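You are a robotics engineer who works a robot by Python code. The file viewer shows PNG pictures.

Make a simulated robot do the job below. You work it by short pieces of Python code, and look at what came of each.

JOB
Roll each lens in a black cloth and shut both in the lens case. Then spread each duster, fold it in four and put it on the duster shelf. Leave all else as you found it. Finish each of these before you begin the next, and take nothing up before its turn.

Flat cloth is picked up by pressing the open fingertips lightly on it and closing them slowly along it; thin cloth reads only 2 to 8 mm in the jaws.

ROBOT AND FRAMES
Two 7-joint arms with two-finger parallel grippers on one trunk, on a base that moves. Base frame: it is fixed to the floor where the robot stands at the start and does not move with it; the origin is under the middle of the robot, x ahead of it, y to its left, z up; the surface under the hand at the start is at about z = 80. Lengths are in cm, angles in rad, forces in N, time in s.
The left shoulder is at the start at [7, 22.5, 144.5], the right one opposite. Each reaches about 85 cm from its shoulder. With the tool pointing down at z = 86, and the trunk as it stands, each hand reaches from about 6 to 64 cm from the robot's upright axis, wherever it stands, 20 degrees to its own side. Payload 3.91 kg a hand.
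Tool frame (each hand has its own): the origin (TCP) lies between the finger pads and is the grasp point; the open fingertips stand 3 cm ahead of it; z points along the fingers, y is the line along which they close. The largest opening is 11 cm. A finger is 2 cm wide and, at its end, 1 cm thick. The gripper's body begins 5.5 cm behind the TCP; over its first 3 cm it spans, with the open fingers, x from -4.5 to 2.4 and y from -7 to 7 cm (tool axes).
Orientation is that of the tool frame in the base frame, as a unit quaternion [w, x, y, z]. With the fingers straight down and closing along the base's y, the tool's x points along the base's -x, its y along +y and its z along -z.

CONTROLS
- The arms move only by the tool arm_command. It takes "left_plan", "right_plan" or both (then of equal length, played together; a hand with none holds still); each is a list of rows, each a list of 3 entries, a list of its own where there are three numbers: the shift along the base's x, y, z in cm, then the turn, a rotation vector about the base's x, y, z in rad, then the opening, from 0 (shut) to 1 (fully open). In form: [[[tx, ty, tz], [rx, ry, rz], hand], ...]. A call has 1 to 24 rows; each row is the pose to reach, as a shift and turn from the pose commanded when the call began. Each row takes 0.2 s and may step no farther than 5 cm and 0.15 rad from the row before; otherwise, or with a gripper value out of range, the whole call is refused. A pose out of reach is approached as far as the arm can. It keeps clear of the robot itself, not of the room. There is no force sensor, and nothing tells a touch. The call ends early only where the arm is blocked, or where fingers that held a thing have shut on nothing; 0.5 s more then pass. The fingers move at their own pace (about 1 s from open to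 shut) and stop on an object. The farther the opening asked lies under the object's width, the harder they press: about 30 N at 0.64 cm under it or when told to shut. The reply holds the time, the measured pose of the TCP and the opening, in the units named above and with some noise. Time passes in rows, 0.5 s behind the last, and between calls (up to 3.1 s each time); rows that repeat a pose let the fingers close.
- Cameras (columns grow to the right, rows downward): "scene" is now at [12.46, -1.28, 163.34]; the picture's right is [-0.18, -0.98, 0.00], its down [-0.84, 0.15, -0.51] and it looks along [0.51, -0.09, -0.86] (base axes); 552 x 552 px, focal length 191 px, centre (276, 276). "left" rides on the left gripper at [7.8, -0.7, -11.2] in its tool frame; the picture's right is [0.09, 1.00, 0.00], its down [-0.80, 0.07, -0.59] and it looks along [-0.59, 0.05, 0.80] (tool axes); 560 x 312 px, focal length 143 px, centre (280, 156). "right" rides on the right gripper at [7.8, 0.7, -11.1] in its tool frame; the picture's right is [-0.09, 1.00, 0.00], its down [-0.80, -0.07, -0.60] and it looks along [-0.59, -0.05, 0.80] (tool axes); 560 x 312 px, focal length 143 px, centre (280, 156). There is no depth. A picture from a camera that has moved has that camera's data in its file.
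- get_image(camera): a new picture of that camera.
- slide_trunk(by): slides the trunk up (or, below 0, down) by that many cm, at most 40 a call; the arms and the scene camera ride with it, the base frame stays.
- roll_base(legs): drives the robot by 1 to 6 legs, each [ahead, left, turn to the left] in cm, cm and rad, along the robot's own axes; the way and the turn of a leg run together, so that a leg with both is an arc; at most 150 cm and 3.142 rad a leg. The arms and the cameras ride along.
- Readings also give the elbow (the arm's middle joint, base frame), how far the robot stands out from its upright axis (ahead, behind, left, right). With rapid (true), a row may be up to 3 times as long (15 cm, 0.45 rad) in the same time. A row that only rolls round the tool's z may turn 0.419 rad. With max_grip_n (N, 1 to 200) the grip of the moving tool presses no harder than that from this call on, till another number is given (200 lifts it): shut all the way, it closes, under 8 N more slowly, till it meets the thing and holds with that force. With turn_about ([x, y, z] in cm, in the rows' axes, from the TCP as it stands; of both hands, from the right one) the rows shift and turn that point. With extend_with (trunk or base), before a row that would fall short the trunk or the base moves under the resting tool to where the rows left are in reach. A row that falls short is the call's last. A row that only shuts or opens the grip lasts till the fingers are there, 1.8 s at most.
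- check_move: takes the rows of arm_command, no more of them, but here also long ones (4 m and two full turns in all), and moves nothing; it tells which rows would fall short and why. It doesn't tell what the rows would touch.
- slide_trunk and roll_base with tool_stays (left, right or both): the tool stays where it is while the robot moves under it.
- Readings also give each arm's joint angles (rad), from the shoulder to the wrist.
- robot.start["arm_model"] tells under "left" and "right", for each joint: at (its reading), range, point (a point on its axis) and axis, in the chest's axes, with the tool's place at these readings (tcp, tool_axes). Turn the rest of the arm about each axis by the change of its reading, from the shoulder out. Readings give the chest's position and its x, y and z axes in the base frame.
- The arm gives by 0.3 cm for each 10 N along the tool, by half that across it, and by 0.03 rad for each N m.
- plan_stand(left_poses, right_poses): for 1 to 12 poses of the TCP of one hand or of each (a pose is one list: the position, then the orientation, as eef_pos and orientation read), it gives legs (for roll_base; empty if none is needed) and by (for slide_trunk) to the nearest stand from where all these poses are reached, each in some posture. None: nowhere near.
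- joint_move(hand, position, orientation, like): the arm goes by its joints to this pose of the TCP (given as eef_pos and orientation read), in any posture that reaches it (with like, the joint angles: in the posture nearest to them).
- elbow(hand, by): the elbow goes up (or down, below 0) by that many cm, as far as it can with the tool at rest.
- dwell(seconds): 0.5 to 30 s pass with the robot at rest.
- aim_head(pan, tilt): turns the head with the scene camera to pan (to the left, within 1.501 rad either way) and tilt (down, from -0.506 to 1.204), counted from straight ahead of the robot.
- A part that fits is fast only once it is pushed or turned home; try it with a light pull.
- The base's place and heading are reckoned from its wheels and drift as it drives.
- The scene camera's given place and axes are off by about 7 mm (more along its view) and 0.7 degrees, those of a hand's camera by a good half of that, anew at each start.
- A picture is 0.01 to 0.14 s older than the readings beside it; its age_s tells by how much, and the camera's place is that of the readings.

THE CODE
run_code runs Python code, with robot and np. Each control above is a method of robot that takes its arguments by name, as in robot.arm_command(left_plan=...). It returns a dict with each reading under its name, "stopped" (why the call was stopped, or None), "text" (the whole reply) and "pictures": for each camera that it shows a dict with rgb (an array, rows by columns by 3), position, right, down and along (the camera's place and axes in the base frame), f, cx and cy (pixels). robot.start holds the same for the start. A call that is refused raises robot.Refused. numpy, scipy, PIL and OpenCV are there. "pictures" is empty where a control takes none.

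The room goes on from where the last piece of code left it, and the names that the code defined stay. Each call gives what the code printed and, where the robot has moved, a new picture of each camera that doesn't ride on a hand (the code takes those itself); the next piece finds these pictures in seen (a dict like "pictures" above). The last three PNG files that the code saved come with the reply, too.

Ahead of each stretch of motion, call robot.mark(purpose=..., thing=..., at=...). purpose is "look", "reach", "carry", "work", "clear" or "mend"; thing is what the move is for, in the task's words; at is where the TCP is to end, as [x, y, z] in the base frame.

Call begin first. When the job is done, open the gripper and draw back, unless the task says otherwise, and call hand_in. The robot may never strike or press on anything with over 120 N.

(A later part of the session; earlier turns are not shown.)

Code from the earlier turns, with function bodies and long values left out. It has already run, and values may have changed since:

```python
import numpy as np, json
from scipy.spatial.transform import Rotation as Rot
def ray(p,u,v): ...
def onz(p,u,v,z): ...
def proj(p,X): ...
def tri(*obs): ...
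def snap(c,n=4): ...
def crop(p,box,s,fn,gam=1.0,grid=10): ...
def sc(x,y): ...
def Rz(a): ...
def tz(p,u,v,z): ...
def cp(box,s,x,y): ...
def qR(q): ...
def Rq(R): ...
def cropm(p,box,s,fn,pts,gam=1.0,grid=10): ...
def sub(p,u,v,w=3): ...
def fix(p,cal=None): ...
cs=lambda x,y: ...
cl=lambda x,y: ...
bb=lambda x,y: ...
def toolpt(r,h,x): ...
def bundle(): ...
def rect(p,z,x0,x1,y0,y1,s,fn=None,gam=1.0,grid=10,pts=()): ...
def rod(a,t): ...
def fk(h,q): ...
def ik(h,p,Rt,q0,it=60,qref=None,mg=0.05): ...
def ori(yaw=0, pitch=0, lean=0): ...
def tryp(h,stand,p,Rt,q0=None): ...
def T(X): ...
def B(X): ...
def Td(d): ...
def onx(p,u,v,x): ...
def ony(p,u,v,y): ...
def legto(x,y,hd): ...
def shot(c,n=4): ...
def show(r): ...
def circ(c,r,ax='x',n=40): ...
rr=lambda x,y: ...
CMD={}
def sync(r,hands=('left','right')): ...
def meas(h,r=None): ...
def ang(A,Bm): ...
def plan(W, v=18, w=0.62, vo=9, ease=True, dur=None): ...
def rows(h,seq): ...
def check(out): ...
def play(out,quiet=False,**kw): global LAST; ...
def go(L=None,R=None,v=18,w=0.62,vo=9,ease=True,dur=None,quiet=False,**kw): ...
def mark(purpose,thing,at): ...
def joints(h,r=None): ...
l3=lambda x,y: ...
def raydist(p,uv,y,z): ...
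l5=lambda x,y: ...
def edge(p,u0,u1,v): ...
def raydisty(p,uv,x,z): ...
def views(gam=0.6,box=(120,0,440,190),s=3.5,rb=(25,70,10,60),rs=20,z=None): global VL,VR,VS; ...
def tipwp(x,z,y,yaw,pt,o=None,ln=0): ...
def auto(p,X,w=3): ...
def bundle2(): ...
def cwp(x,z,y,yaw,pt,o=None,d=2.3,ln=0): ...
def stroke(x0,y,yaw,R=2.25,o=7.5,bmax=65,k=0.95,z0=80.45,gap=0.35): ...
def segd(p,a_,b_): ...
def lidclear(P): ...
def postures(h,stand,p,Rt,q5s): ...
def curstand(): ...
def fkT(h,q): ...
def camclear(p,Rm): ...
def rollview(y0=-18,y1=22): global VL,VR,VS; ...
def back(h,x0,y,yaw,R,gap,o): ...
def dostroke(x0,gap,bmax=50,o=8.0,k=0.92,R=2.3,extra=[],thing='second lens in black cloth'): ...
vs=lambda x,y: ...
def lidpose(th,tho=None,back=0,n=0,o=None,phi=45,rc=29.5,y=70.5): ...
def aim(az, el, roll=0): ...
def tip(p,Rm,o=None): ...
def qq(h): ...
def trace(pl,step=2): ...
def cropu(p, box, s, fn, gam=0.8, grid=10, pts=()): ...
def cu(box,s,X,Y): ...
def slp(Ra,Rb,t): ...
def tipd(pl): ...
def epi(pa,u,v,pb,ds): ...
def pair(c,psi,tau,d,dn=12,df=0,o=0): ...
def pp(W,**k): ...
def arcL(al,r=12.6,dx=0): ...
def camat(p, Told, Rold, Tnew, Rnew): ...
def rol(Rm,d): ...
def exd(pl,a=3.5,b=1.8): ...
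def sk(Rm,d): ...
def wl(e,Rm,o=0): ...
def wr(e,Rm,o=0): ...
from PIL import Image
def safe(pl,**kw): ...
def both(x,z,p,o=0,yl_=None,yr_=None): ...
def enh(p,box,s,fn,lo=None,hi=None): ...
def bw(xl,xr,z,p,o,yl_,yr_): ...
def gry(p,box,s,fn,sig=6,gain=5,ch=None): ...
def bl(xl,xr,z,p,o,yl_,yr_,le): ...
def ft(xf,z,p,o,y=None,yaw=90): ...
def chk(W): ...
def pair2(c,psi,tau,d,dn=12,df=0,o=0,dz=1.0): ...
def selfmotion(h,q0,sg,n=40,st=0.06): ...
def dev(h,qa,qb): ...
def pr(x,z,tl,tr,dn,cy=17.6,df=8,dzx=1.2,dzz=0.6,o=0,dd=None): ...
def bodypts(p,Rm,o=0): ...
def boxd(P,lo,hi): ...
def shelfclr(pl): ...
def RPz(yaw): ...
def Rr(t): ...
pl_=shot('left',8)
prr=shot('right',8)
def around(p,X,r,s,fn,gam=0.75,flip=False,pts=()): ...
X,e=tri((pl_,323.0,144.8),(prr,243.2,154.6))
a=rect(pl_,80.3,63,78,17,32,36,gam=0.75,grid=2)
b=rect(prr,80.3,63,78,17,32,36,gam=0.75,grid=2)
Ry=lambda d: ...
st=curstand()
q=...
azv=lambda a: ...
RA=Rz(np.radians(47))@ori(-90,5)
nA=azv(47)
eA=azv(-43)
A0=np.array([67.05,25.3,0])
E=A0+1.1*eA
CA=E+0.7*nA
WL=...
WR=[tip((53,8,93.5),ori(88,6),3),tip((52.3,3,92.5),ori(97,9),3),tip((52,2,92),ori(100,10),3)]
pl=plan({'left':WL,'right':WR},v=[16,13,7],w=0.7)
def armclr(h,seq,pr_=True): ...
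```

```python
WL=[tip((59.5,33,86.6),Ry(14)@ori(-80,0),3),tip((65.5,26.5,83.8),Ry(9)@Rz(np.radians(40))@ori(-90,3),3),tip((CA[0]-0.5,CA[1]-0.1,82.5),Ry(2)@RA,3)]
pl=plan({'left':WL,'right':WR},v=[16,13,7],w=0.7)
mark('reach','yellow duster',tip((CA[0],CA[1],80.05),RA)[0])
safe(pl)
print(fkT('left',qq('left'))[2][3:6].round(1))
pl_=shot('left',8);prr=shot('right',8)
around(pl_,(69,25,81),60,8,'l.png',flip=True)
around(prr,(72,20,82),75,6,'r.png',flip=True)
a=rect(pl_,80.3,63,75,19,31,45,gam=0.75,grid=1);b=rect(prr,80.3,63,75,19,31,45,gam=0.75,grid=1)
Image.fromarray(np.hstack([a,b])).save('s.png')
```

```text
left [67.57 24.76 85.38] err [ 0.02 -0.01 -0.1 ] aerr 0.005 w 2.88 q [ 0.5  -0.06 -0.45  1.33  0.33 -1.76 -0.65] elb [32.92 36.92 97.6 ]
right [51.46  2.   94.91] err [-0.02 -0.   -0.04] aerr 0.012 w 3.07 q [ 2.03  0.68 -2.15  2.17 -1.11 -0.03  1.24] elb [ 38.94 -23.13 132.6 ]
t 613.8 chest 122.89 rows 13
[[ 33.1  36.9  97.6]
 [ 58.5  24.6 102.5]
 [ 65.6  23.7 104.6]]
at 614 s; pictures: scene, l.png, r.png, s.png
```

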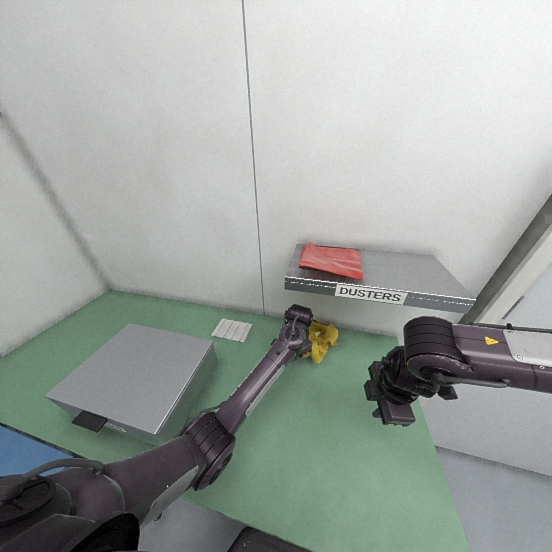

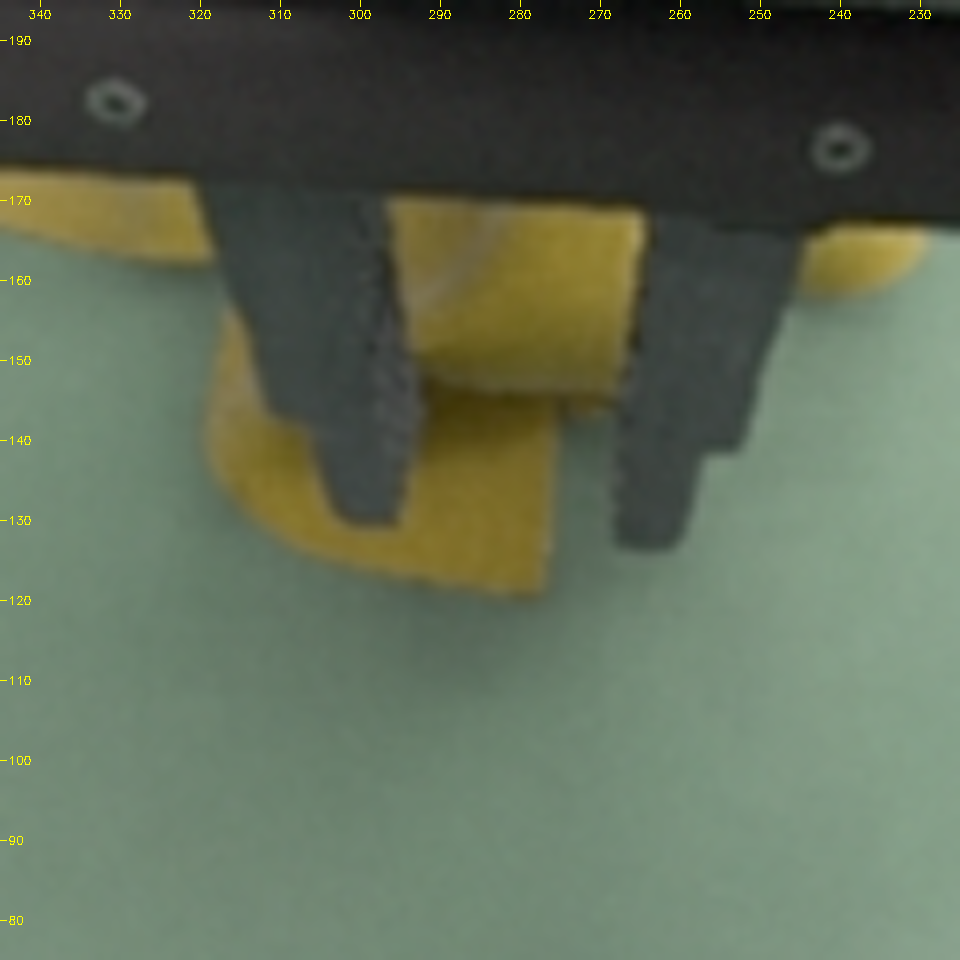

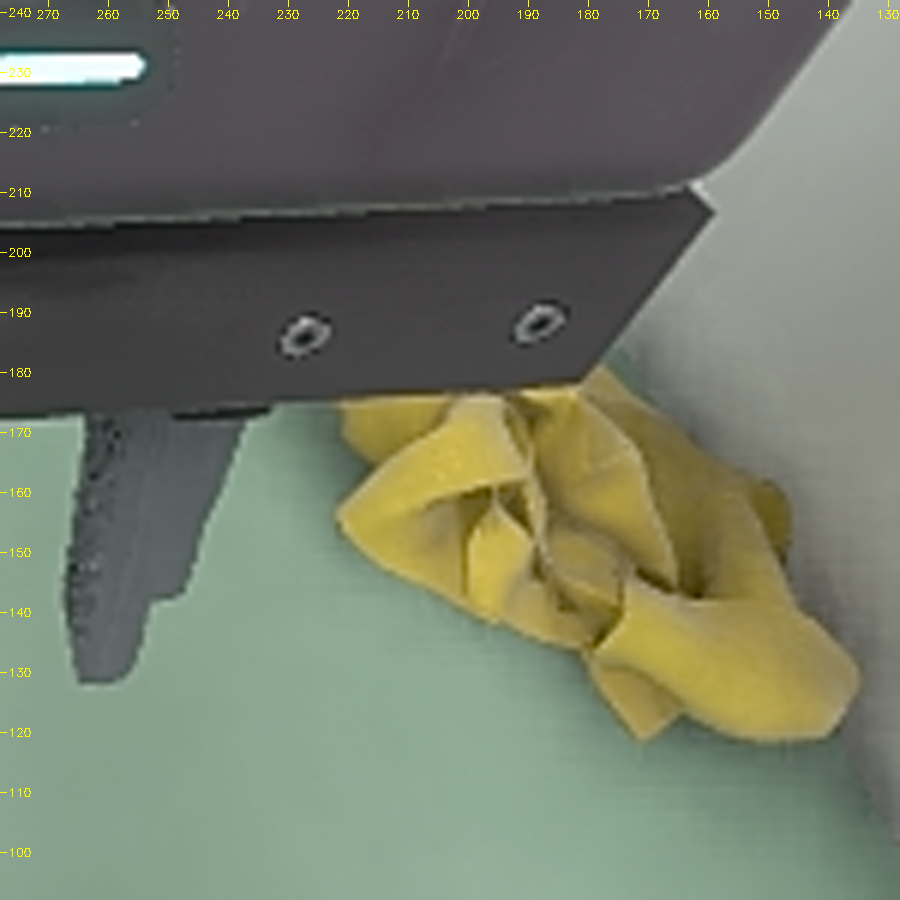

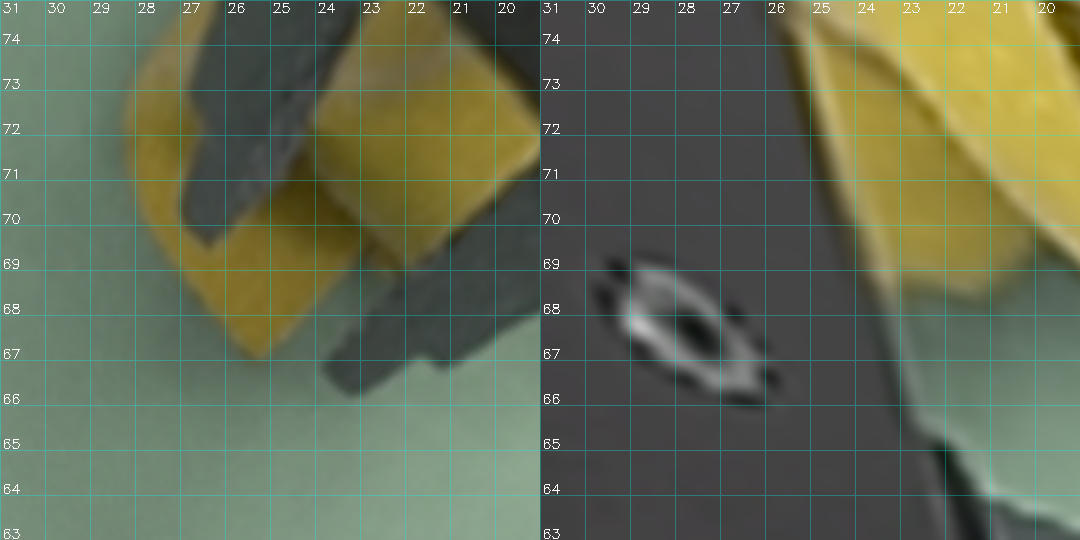

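```python
A0=np.array([67.0,25.25,0]);E=A0+1.2*eA;CA=E+0.7*nA
pl=plan({'left':[tip((CA[0],CA[1],81.0),RA,3),tip((CA[0],CA[1],80.05),RA,3)]},v=[5,3])
safe(pl)
C2=CA+1.0*nA
pl=plan({'left':[tip((C2[0],C2[1],80.02),RA,0)]},dur=[1.6],ease=False)
play(pl)
print(meas('left')[2])
pl_=shot('left',8);around(pl_,(69,25,81),45,10,'l.png',flip=True)
```

```text
left [68.16 24.75 83.2 ] err [-0.02 -0.    0.16] aerr 0.005 w 2.85 q [ 0.52 -0.09 -0.41  1.22  0.32 -1.72 -0.66] elb [33.44 36.05 98.  ]
t 615.2 chest 122.9 rows 6
left [68.9  25.4  83.23] err [ 0.04 -0.08  0.22] aerr 0.008 w 0.26 q [ 0.54 -0.09 -0.39  1.2   0.3  -1.7  -0.67] elb [33.88 36.04 98.3 ]
t 617.1 chest 122.89 rows 8
0.26
at 617 s; pictures: scene, l.png
```

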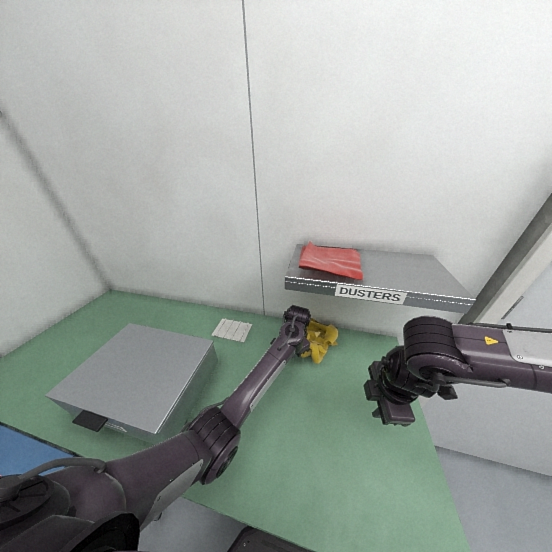

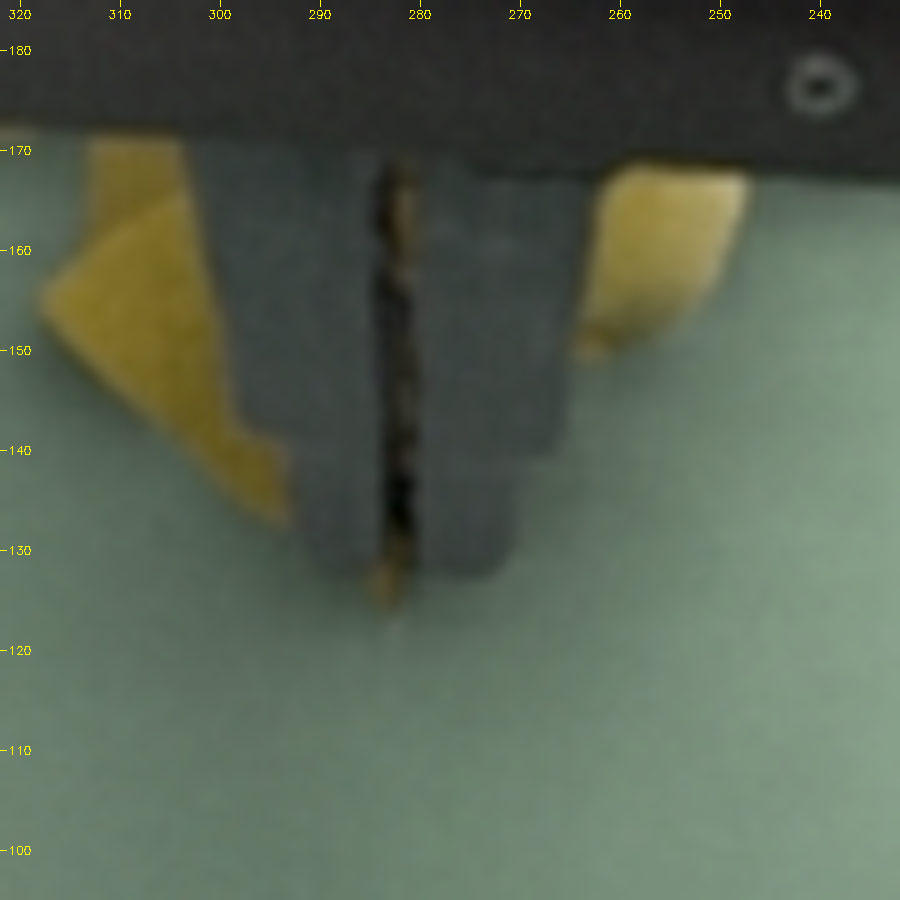

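```python
WL=[tip((68.3,25.9,81.6),Rz(np.radians(46))@ori(-90,6),0),tip((58,30,83.2),Ry(6)@Rz(np.radians(36))@ori(-90,10),0),tip((46,34,84),Ry(6)@Rz(np.radians(25))@ori(-90,10),0)]
pl=plan({'left':WL},v=[5,13,14])
mark('carry','yellow duster',WL[-1][0])
safe(pl)
ps=shot('scene',8);prr=shot('right',8);pl_=shot('left',8)
rect(ps,80.5,38,80,0,45,22,'s.png',gam=0.8,grid=5)
crop(prr,(0,0,560,312),2,'r.png',grid=50);crop(pl_,(0,0,560,312),2,'l.png',grid=50)
```

```text
left [45.24 33.88 86.79] err [ 0.01  0.1  -0.1 ] aerr 0.002 w 0.26 q [-0.27  0.46 -0.48  2.33  0.33 -1.71 -0.82] elb [11.55 52.06 96.1 ]
t 620.2 chest 122.95 rows 13
at 620 s; pictures: scene, s.png, r.png, l.png
```

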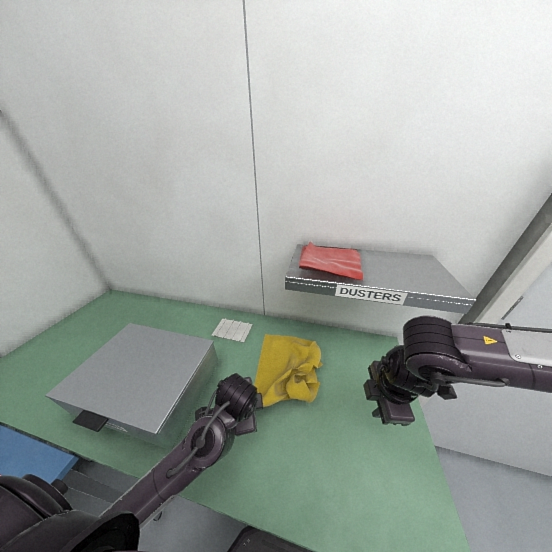

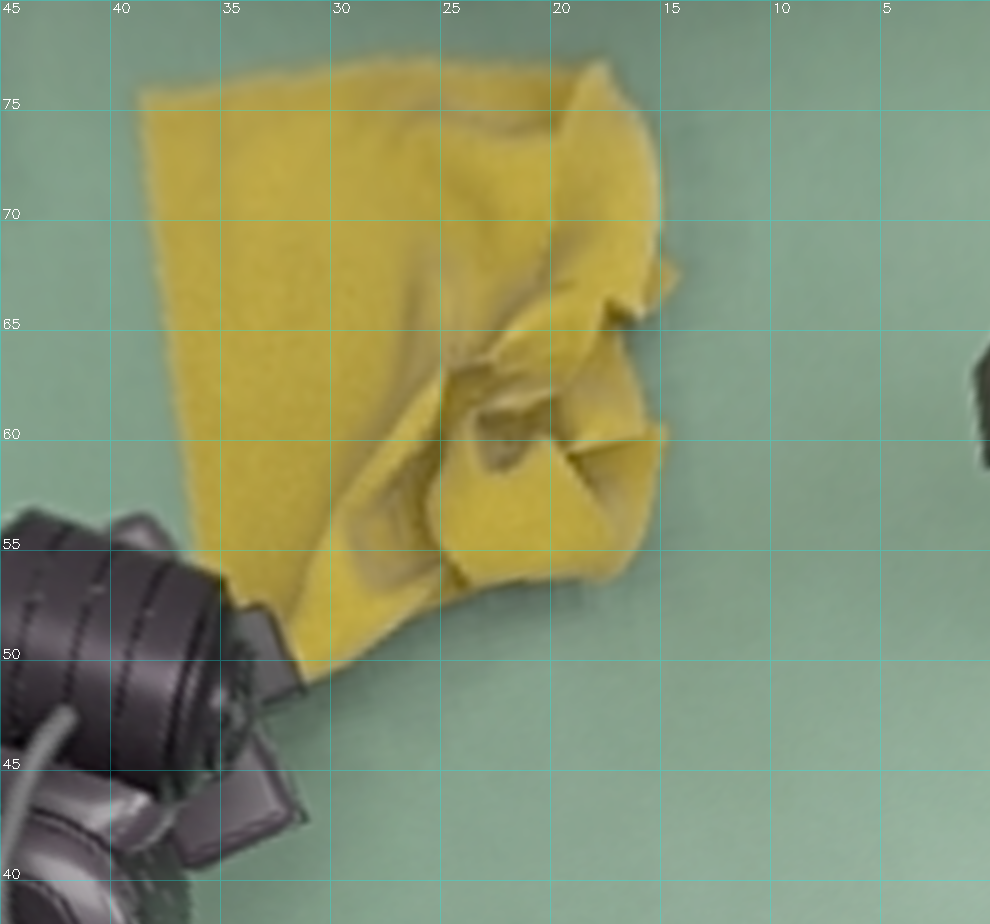

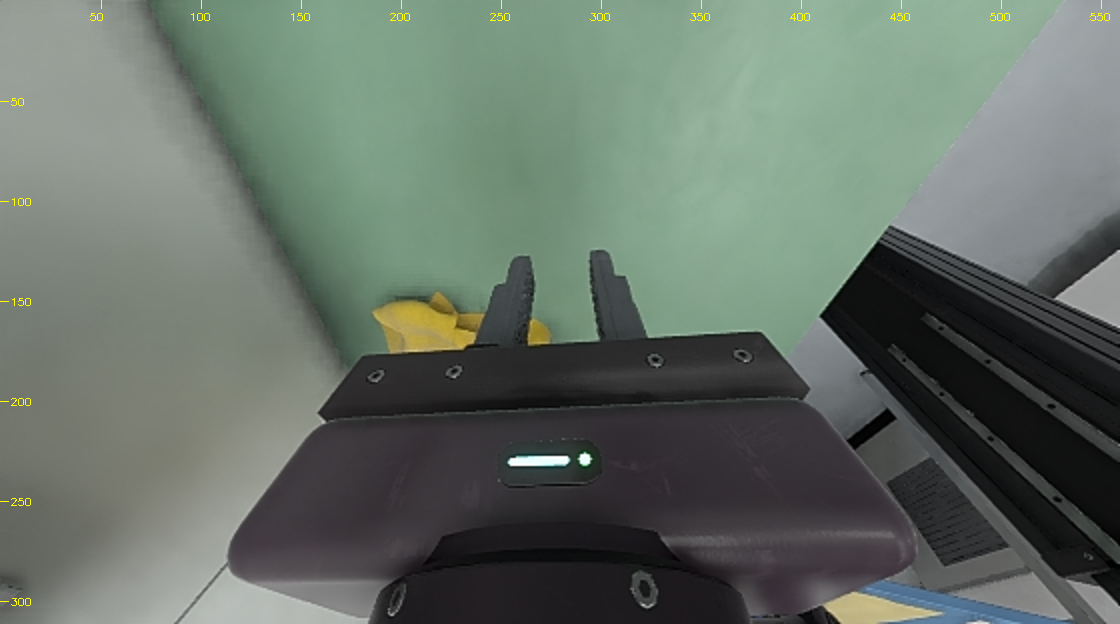

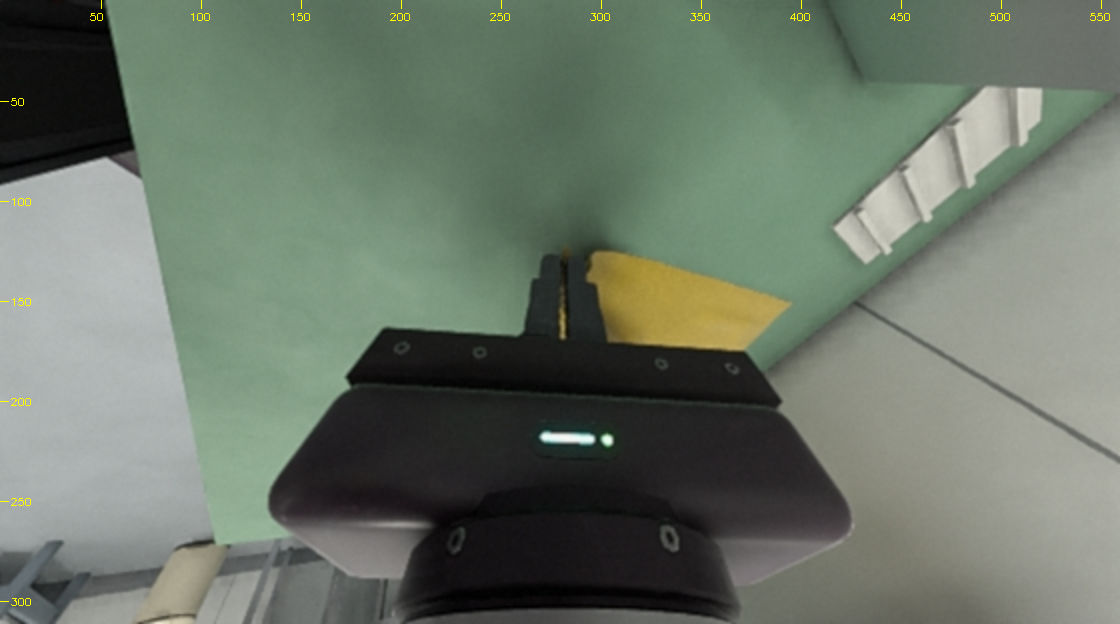

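```python
ps=shot('scene',24);prr=shot('right',12)
crop(ps,(250,328,330,412),12,'s.png',gam=1.1,grid=10)
cropu(prr,(175,135,290,182),9,'r.png',gam=1.0)
```

```text
at 620 s; pictures: s.png, r.png
```

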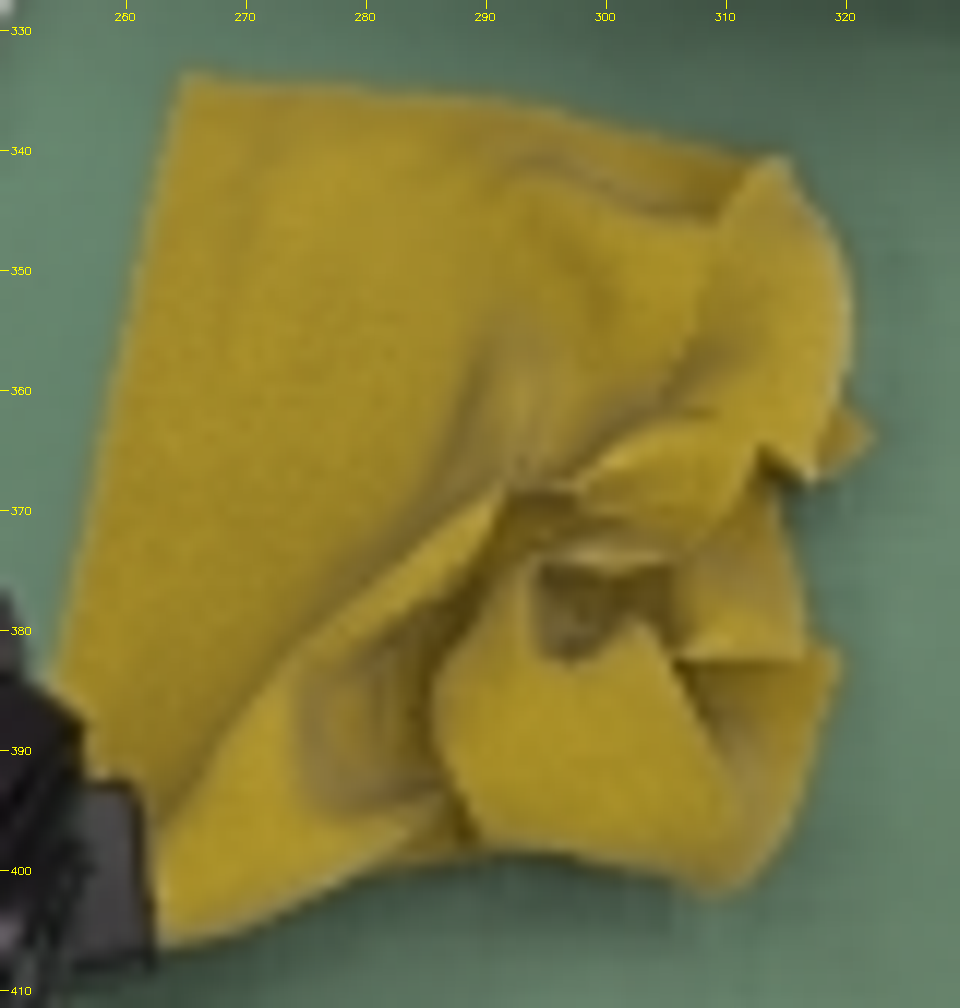

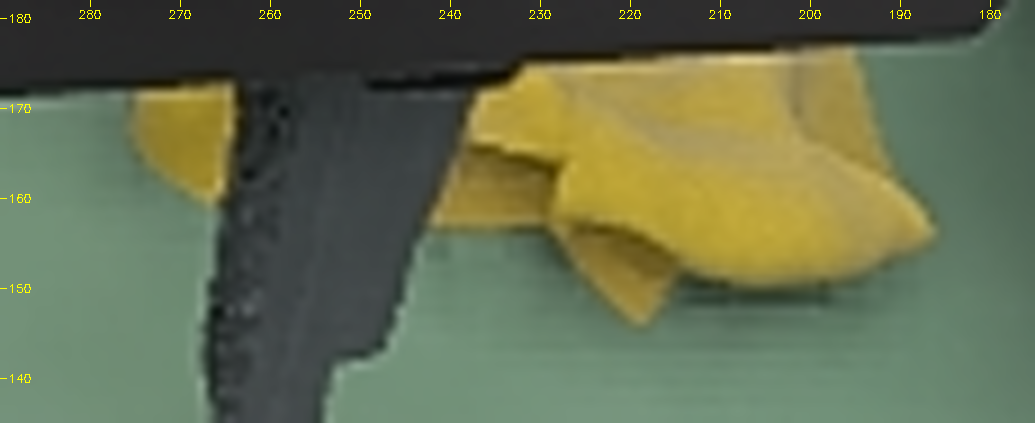

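```python
print(robot.start.get('stands out'))
mark('carry','yellow duster',(35.5,27,87))
leg=legto(0,10.5,0);print(leg)
LAST=robot.roll_base(legs=[leg]);oL,oR=CMD['left'][2],CMD['right'][2];sync(LAST);CMD['left'][2],CMD['right'][2]=oL,oR
print(LAST['stopped'],np.round(curstand(),3),meas('left')[0],meas('left')[2],meas('right')[0],LAST['stands out'])
ps=shot('scene',12);prr=shot('right',8)
rect(ps,80.5,28,72,-5,42,22,'s.png',gam=0.9,grid=5)
crop(prr,(0,0,560,312),2,'r.png',grid=50)
```

```text
[46.0, 26.0, 29.0, 28.0]
[-10.06360010509938, -6.87177577478987, 0.001510938199672962]
None [  0.39  10.38  -0.01 122.95] [35.37 27.1  86.8 ] 0.26 [41.73 -4.67 94.92] [47.0, 26.0, 42.0, 48.0]
at 622 s; pictures: scene, s.png, r.png
```

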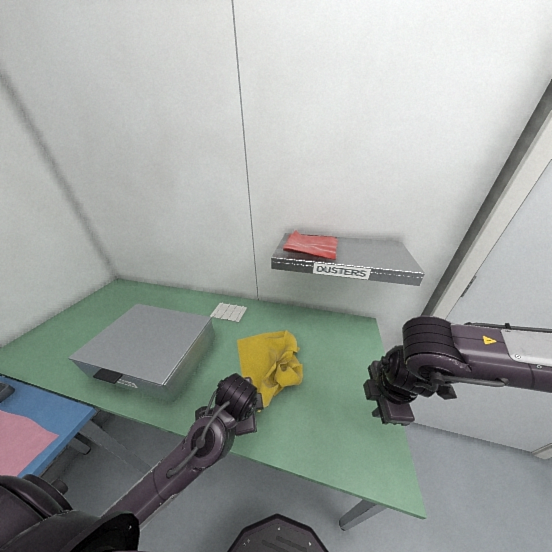

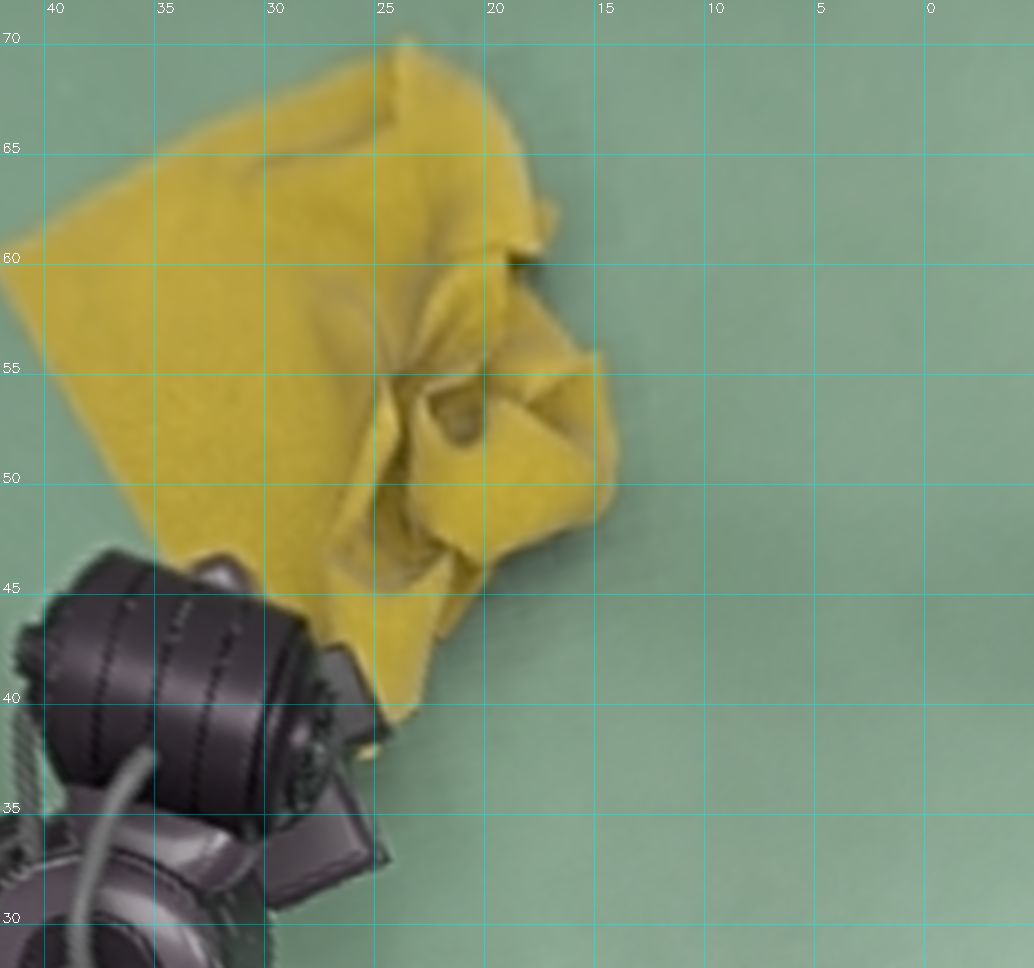

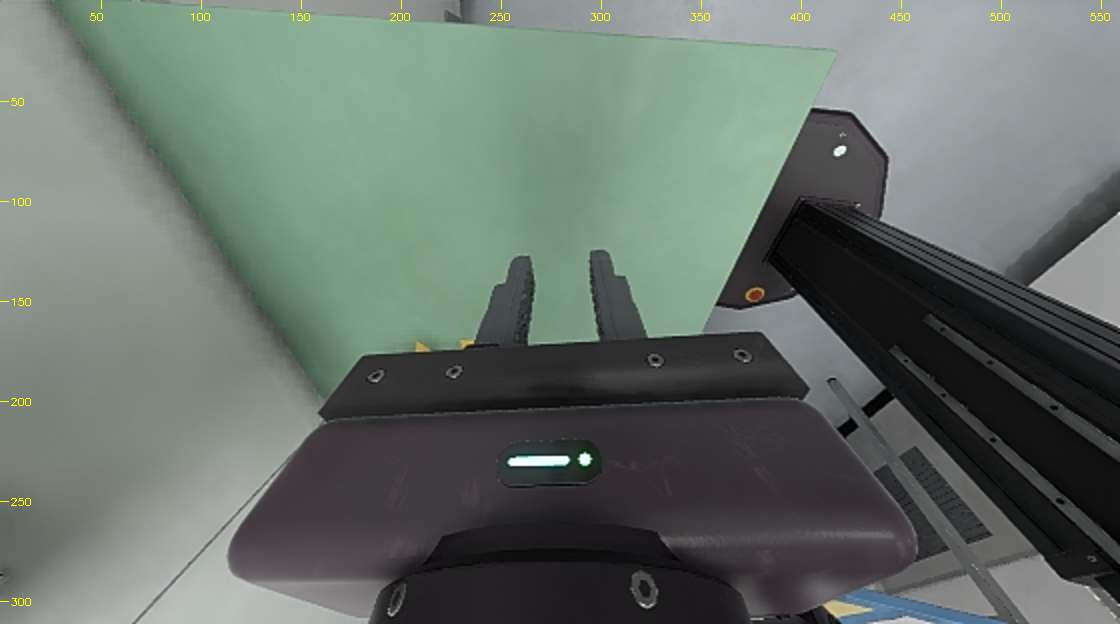

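```python
print('leg foot',tz(ps,342.5,527,0))
WL=[tip((41,26,97),Ry(8)@Rz(np.radians(18))@ori(-90,15),0),tip((47,23.5,113),Rz(np.radians(5))@ori(-90,40),0),tip((50,22,127),ori(-90,55),0)]
Rr0=CMD['right'][1];RO=aim(75,20)
print(np.degrees(ang(Rr0,RO)))
WR=[tip((43,-5,94),slp(Rr0,RO,0.33),3),tip((44.5,-4.5,96),slp(Rr0,RO,0.67),3),tip((45,-3,97.5),RO,3)]
pl=plan({'left':WL,'right':WR},v=15,w=0.6)
print(len(pl['left']),check(pl),shelfclr(pl))
armclr('right',pl['right'][::3])
```

```text
leg foot [ 31.39 -12.22   0.  ]
73.64726536219484
17 left hand would fall short: row 6, 7, 8, 9, 10, 11, 12, 13, 14, 15, 16, 17 (row 6: joint 6 at its end (1 is at the shoulder); short by 1.7 cm and 0.017 rad; another posture of the arm reaches the last pose; with extend_with the robot looks for a place from which the rows are in reach) {'left': [28.1, 26.7, 25.0, 23.4, 22.0, 20.7, 19.8, 19.2, 18.8, 18.6, 18.2, 17.4, 16.7, 16.4, 16.7, 17.4, 17.9], 'right': [18.9, 18.7, 18.6, 18.5, 18.4, 18.1, 17.8, 17.5, 17.3, 17.1, 16.9, 16.9, 17.0, 17.2, 17.4, 17.7, 17.8]}
[ 2.02  0.71 -2.16  2.15 -1.09 -0.02  1.21] 0.0 [ 28.9 -30.5 132.4] [ 37.6  -5.7 121.2] [ 38.7  -5.4 113.8] 26.7
[ 2.02  0.97 -2.16  2.17 -0.95  0.05  1.07] 0.0 [ 23.9 -36.  130. ] [ 37.7 -12.5 121.4] [ 39.3 -10.7 114.3] 26.0
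[ 1.99  1.16 -2.17  2.15 -0.81  0.17  0.98] 0.0 [ 19.6 -39.1 127.4] [ 37.6 -18.1 120.1] [ 39.8 -15.3 113.6] 25.5
[ 1.93  1.28 -2.17  2.11 -0.65  0.31  0.94] 0.0 [ 16.7 -40.5 125.5] [ 37.3 -22.2 117.9] [ 40.4 -18.8 112. ] 25.1
[ 1.84  1.36 -2.19  2.07 -0.43  0.45  0.96] 0.0 [ 14.7 -41.2 124. ] [ 36.4 -25.4 114.3] [ 40.3 -21.6 109.1] 25.8
[ 1.71  1.38 -2.21  2.03 -0.13  0.57  1.04] 0.0 [ 14.1 -41.4 122.8] [ 35.  -27.  109.7] [ 39.7 -22.9 105.5] 27.0
at 622 s; pictures: scene
```

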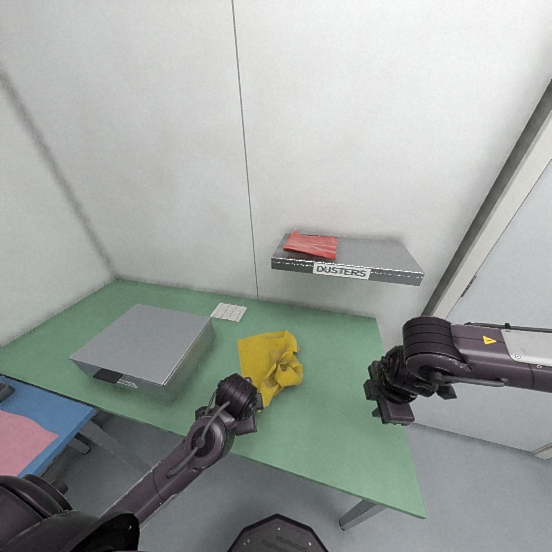

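```python
def resync():
    oL,oR=CMD['left'][2],CMD['right'][2];sync(LAST);CMD['left'][2],CMD['right'][2]=oL,oR
    print(LAST['stopped'],np.round(curstand(),3),meas('left')[0],meas('left')[2],meas('right')[0],meas('right')[2])
mark('work','yellow duster',(47.5,22,128))
LAST=robot.slide_trunk(by=10);resync()
Rr0=CMD['right'][1]
for pf in (60,70,78):
    WL=[tip((42,26,102),Ry(12)@Rz(np.radians(16))@ori(-90,22),0),tip((47.5,23.5,115),Rz(np.radians(5))@ori(-90,pf-18),0),tip((51,22,127),ori(-90,pf),0)]
    WR=[tip((43,-5,100.5),slp(Rr0,RO,0.33),3),tip((44.5,-4.5,98.5),slp(Rr0,RO,0.67),3),tip((45,-3,97.5),RO,3)]
    pl=plan({'left':WL,'right':WR},v=15,w=0.6)
    print(pf,len(pl['left']),check(pl))
```

```text
None [  0.47  10.38  -0.01 132.96] [35.36 27.08 96.71] 0.26 [ 41.77  -4.68 104.83] 3.07
60 15 every row is in reach
70 14 every row is in reach
78 14 every row is in reach
at 624 s; pictures: scene
```

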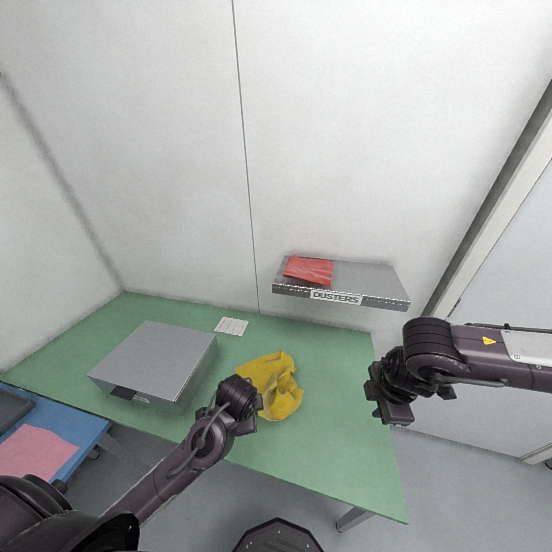

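```python
pf=60
WL=[tip((42,26,102),Ry(12)@Rz(np.radians(16))@ori(-90,22),0),tip((47.5,23.5,115),Rz(np.radians(5))@ori(-90,pf-18),0),tip((50,22,127),ori(-90,pf),0)]
pl=plan({'left':WL,'right':WR},v=13,w=0.6)
safe(pl)
ps=shot('scene',6);prr=shot('right',6);pl_=shot('left',6)
crop(ps,(180,230,380,430),5,'s.png',gam=0.9,grid=20)
cropu(prr,(130,0,430,200),3.6,'r.png',grid=20);crop(pl_,(0,0,560,312),2,'l.png',grid=50)
```

```text
left [ 47.46  21.95 128.6 ] err [ 0.06 -0.05  0.1 ] aerr 0.003 w 0.26 q [ 0.53  0.35 -0.52  2.46  0.05 -1.84 -0.99] elb [ 23.08  42.34 109.3 ]
right [44.24 -5.83 98.59] err [-0.03 -0.11  0.06] aerr 0.005 w 3.07 q [ 1.33  1.22 -2.13  1.82  0.1   0.6   0.96] elb [ 18.14 -39.76 129.1 ]
t 627.7 chest 132.94 rows 16
at 629 s; pictures: scene, s.png, r.png, l.png
```

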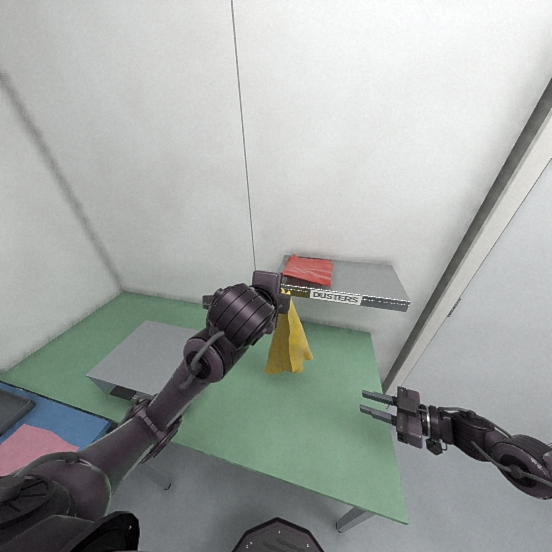

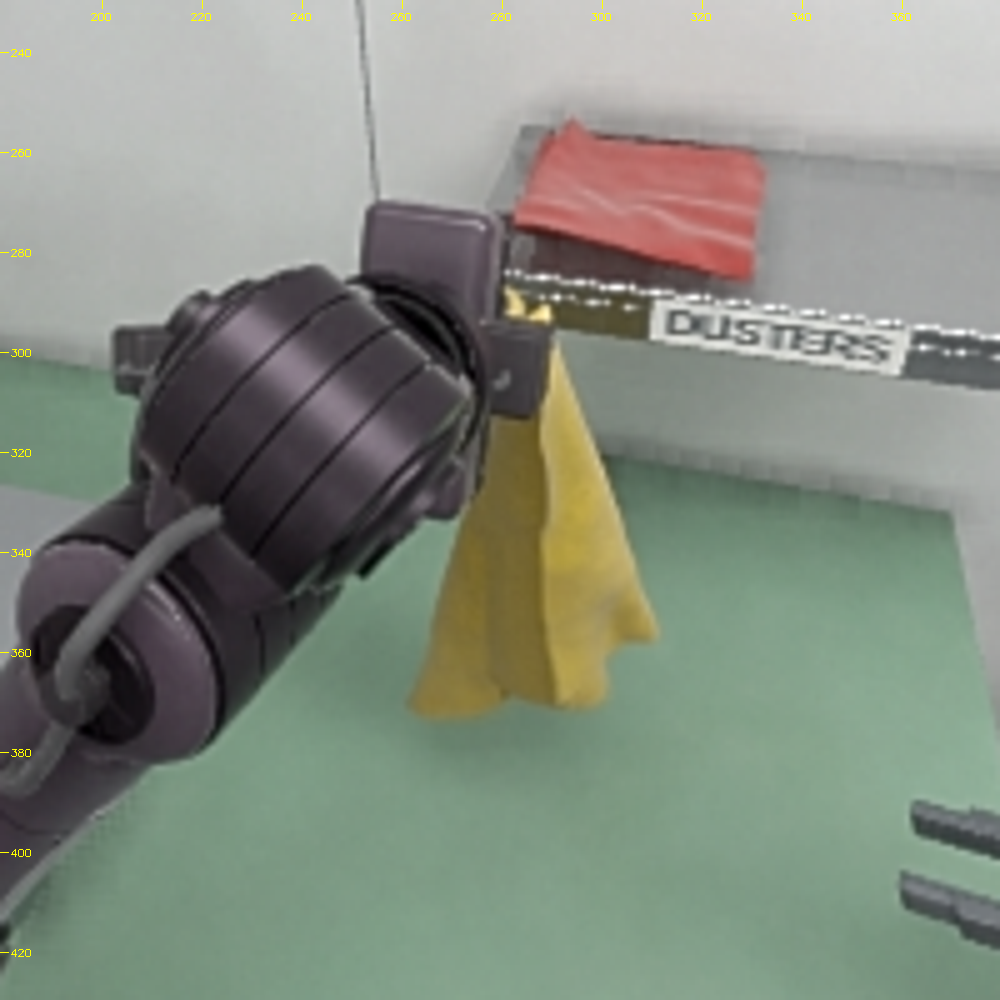

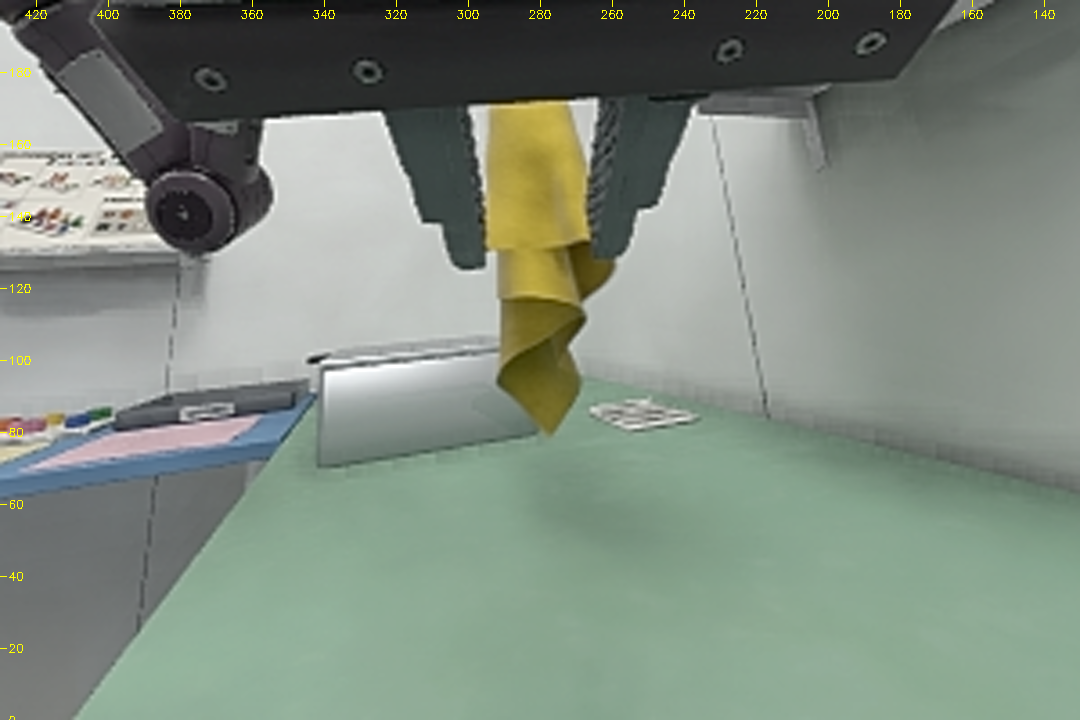

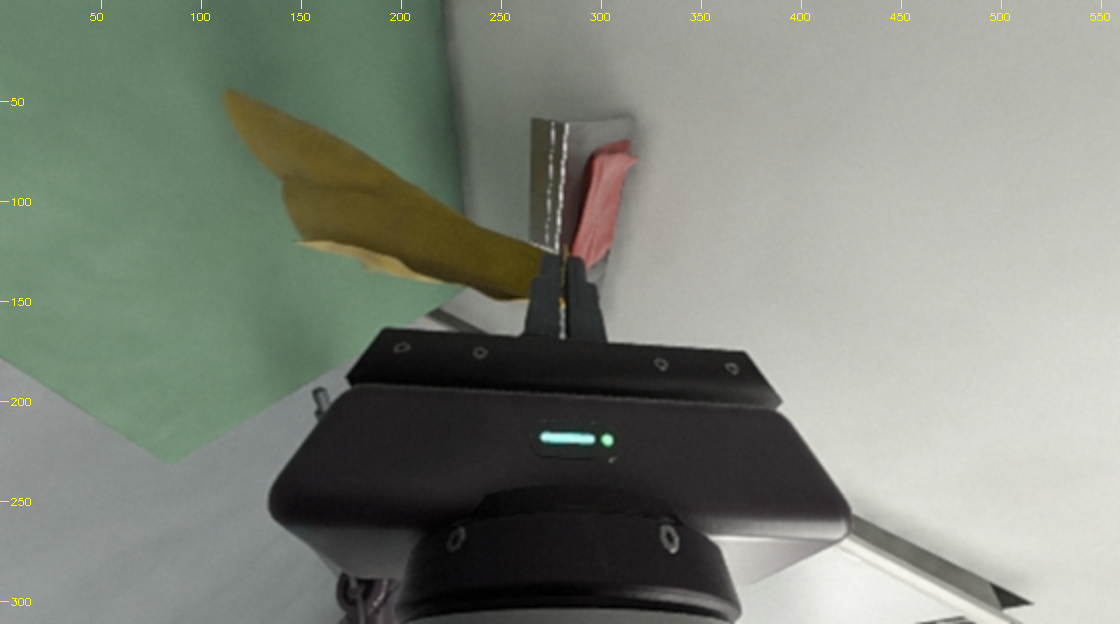

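```python
ps=shot('scene',10);prr=shot('right',10);pl_=shot('left',10)
crop(ps,(250,280,325,385),9,'s.png',gam=0.9,grid=10)
cropu(prr,(240,70,320,180),9,'r.png',grid=10);crop(pl_,(100,30,290,165),6,'l.png',gam=0.7,grid=10)
```

```text
at 631 s; pictures: s.png, r.png, l.png
```

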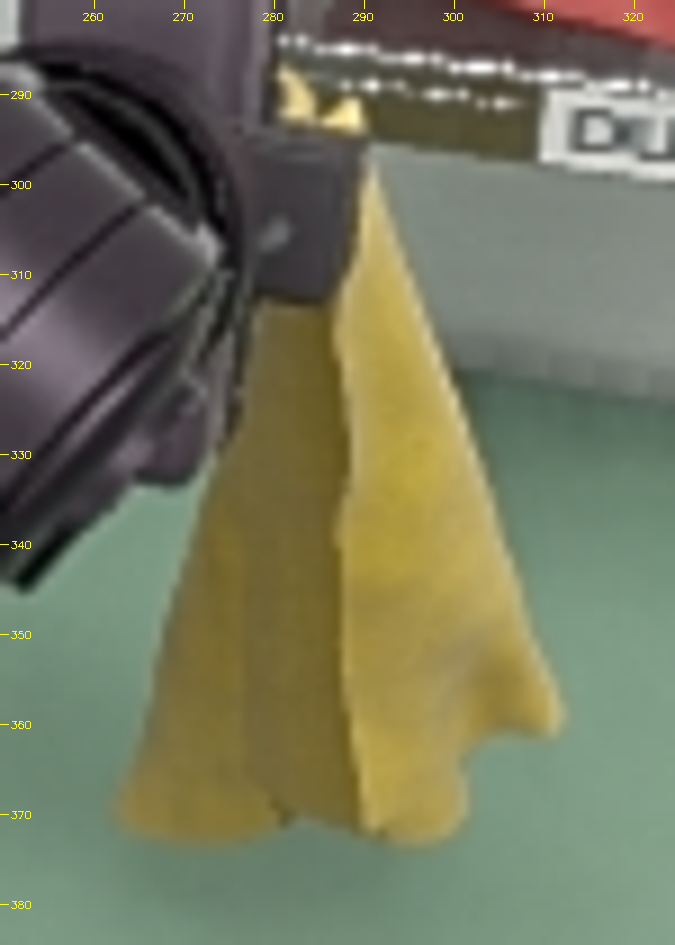

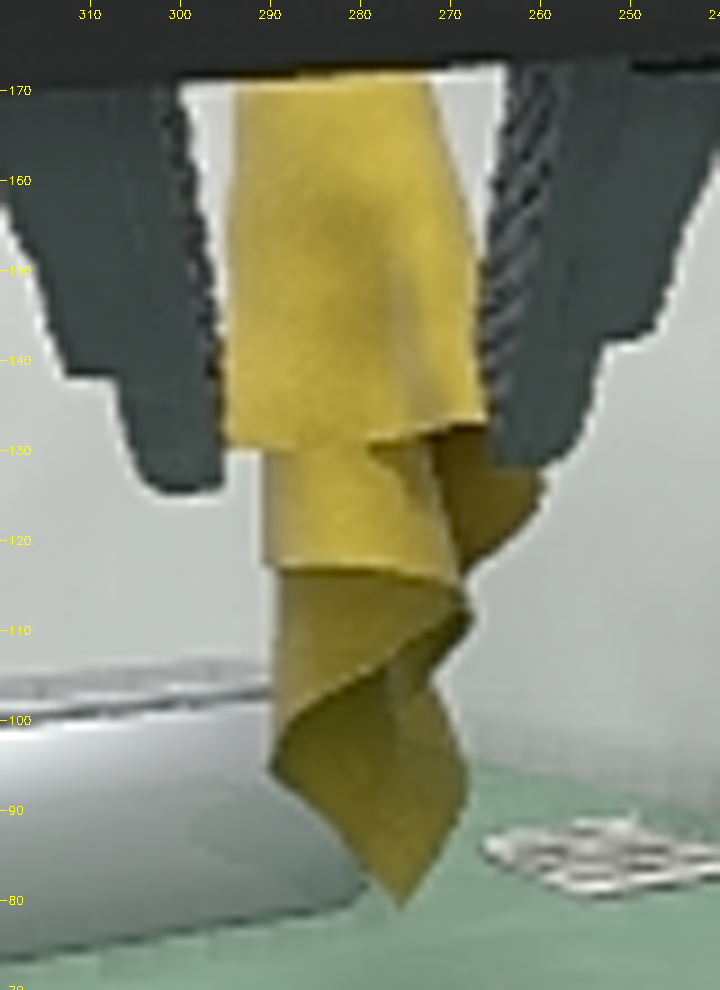

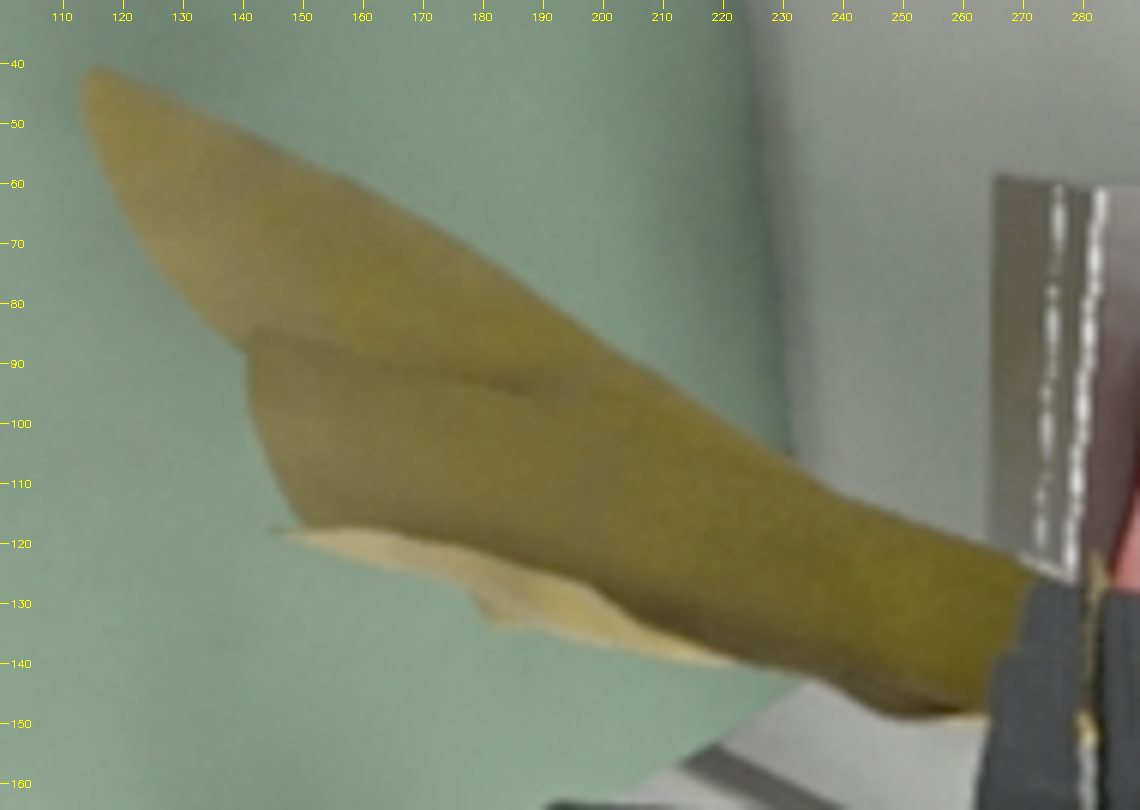

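```python
X,e=tri((ps,290.3,371.8),(prr,295,130.6),(pl_,145.5,117.8));print('C',T(X),e)
X,e=tri((ps,311.5,360.5),(prr,267,133),(pl_,181,134));print('fold',T(X),e)
for p in (ps,prr,pl_): print(T(p['position']))
# lower edge of the flap: scene pixels against the right camera's edge line
def cut(pa,ua,va,pb,poly):
    o,d_=ray(pa,ua,va);best=None
    ts=np.arange(10,90,0.05);P=o+ts[:,None]*d_;uv=proj(pb,P)
    poly=np.array(poly,float);Q=np.vstack([poly[i]+(poly[i+1]-poly[i])*np.linspace(0,1,60)[:,None] for i in range(len(poly)-1)])
    D=np.linalg.norm(uv[:,None]-Q[None],axis=2).min(1);i=D.argmin();return T(P[i]).round(2),round(D[i],2)
edge=[(295,130.6),(288,130.2),(280,130.8),(272,132),(266,133)]
for u,v in [(293,370),(297,367.5),(301.5,363),(306,361),(311,361)]: print((u,v),cut(ps,u,v,prr,edge))
side=[(295,130.6),(295,145),(294.5,158),(294,171)]
for u,v in [(289.5,366),(288.5,358),(287.5,348),(287.2,338)]: print('side',(u,v),cut(ps,u,v,prr,side))
X,e=tri((prr,275.5,79),(ps,281,371));print('D',T(X),e)
```

```text
C [47.1  17.52 99.52] [array([ 0.4, -0.5]), array([ 1. , -0.5]), array([ 0.8, -0.3])]
fold [52.42 11.67 99.09] [array([0. , 0.4]), array([ 0.7, -0.4]), array([ 1.4, -0. ])]
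[ 14.32  12.79 156.01]
[ 40.24 -18.3   95.34]
[ 36.58  29.94 133.82]
(293, 370) (array([47.7 , 16.9 , 99.51]), np.float64(0.06))
(297, 367.5) (array([48.95, 15.85, 99.26]), np.float64(0.05))
(301.5, 363) (array([50.83, 14.7 , 99.21]), np.float64(0.06))
(306, 361) (array([51.88, 13.39, 99.2 ]), np.float64(0.07))
(311, 361) (array([52.34, 11.83, 99.09]), np.float64(0.08))
side (289.5, 366) (array([ 47.55,  18.02, 101.44]), np.float64(0.03))
side (288.5, 358) (array([ 47.85,  18.45, 104.88]), np.float64(0.09))
side (287.5, 348) (array([ 48.29,  18.91, 108.84]), np.float64(0.1))
side (287.2, 338) (array([ 49.24,  19.25, 111.93]), np.float64(2.62))
D [53.33 22.23 86.49] [array([-1.6,  1.2]), array([-0.5,  1.4])]
at 631 s; pictures: none, as the robot has not moved
```

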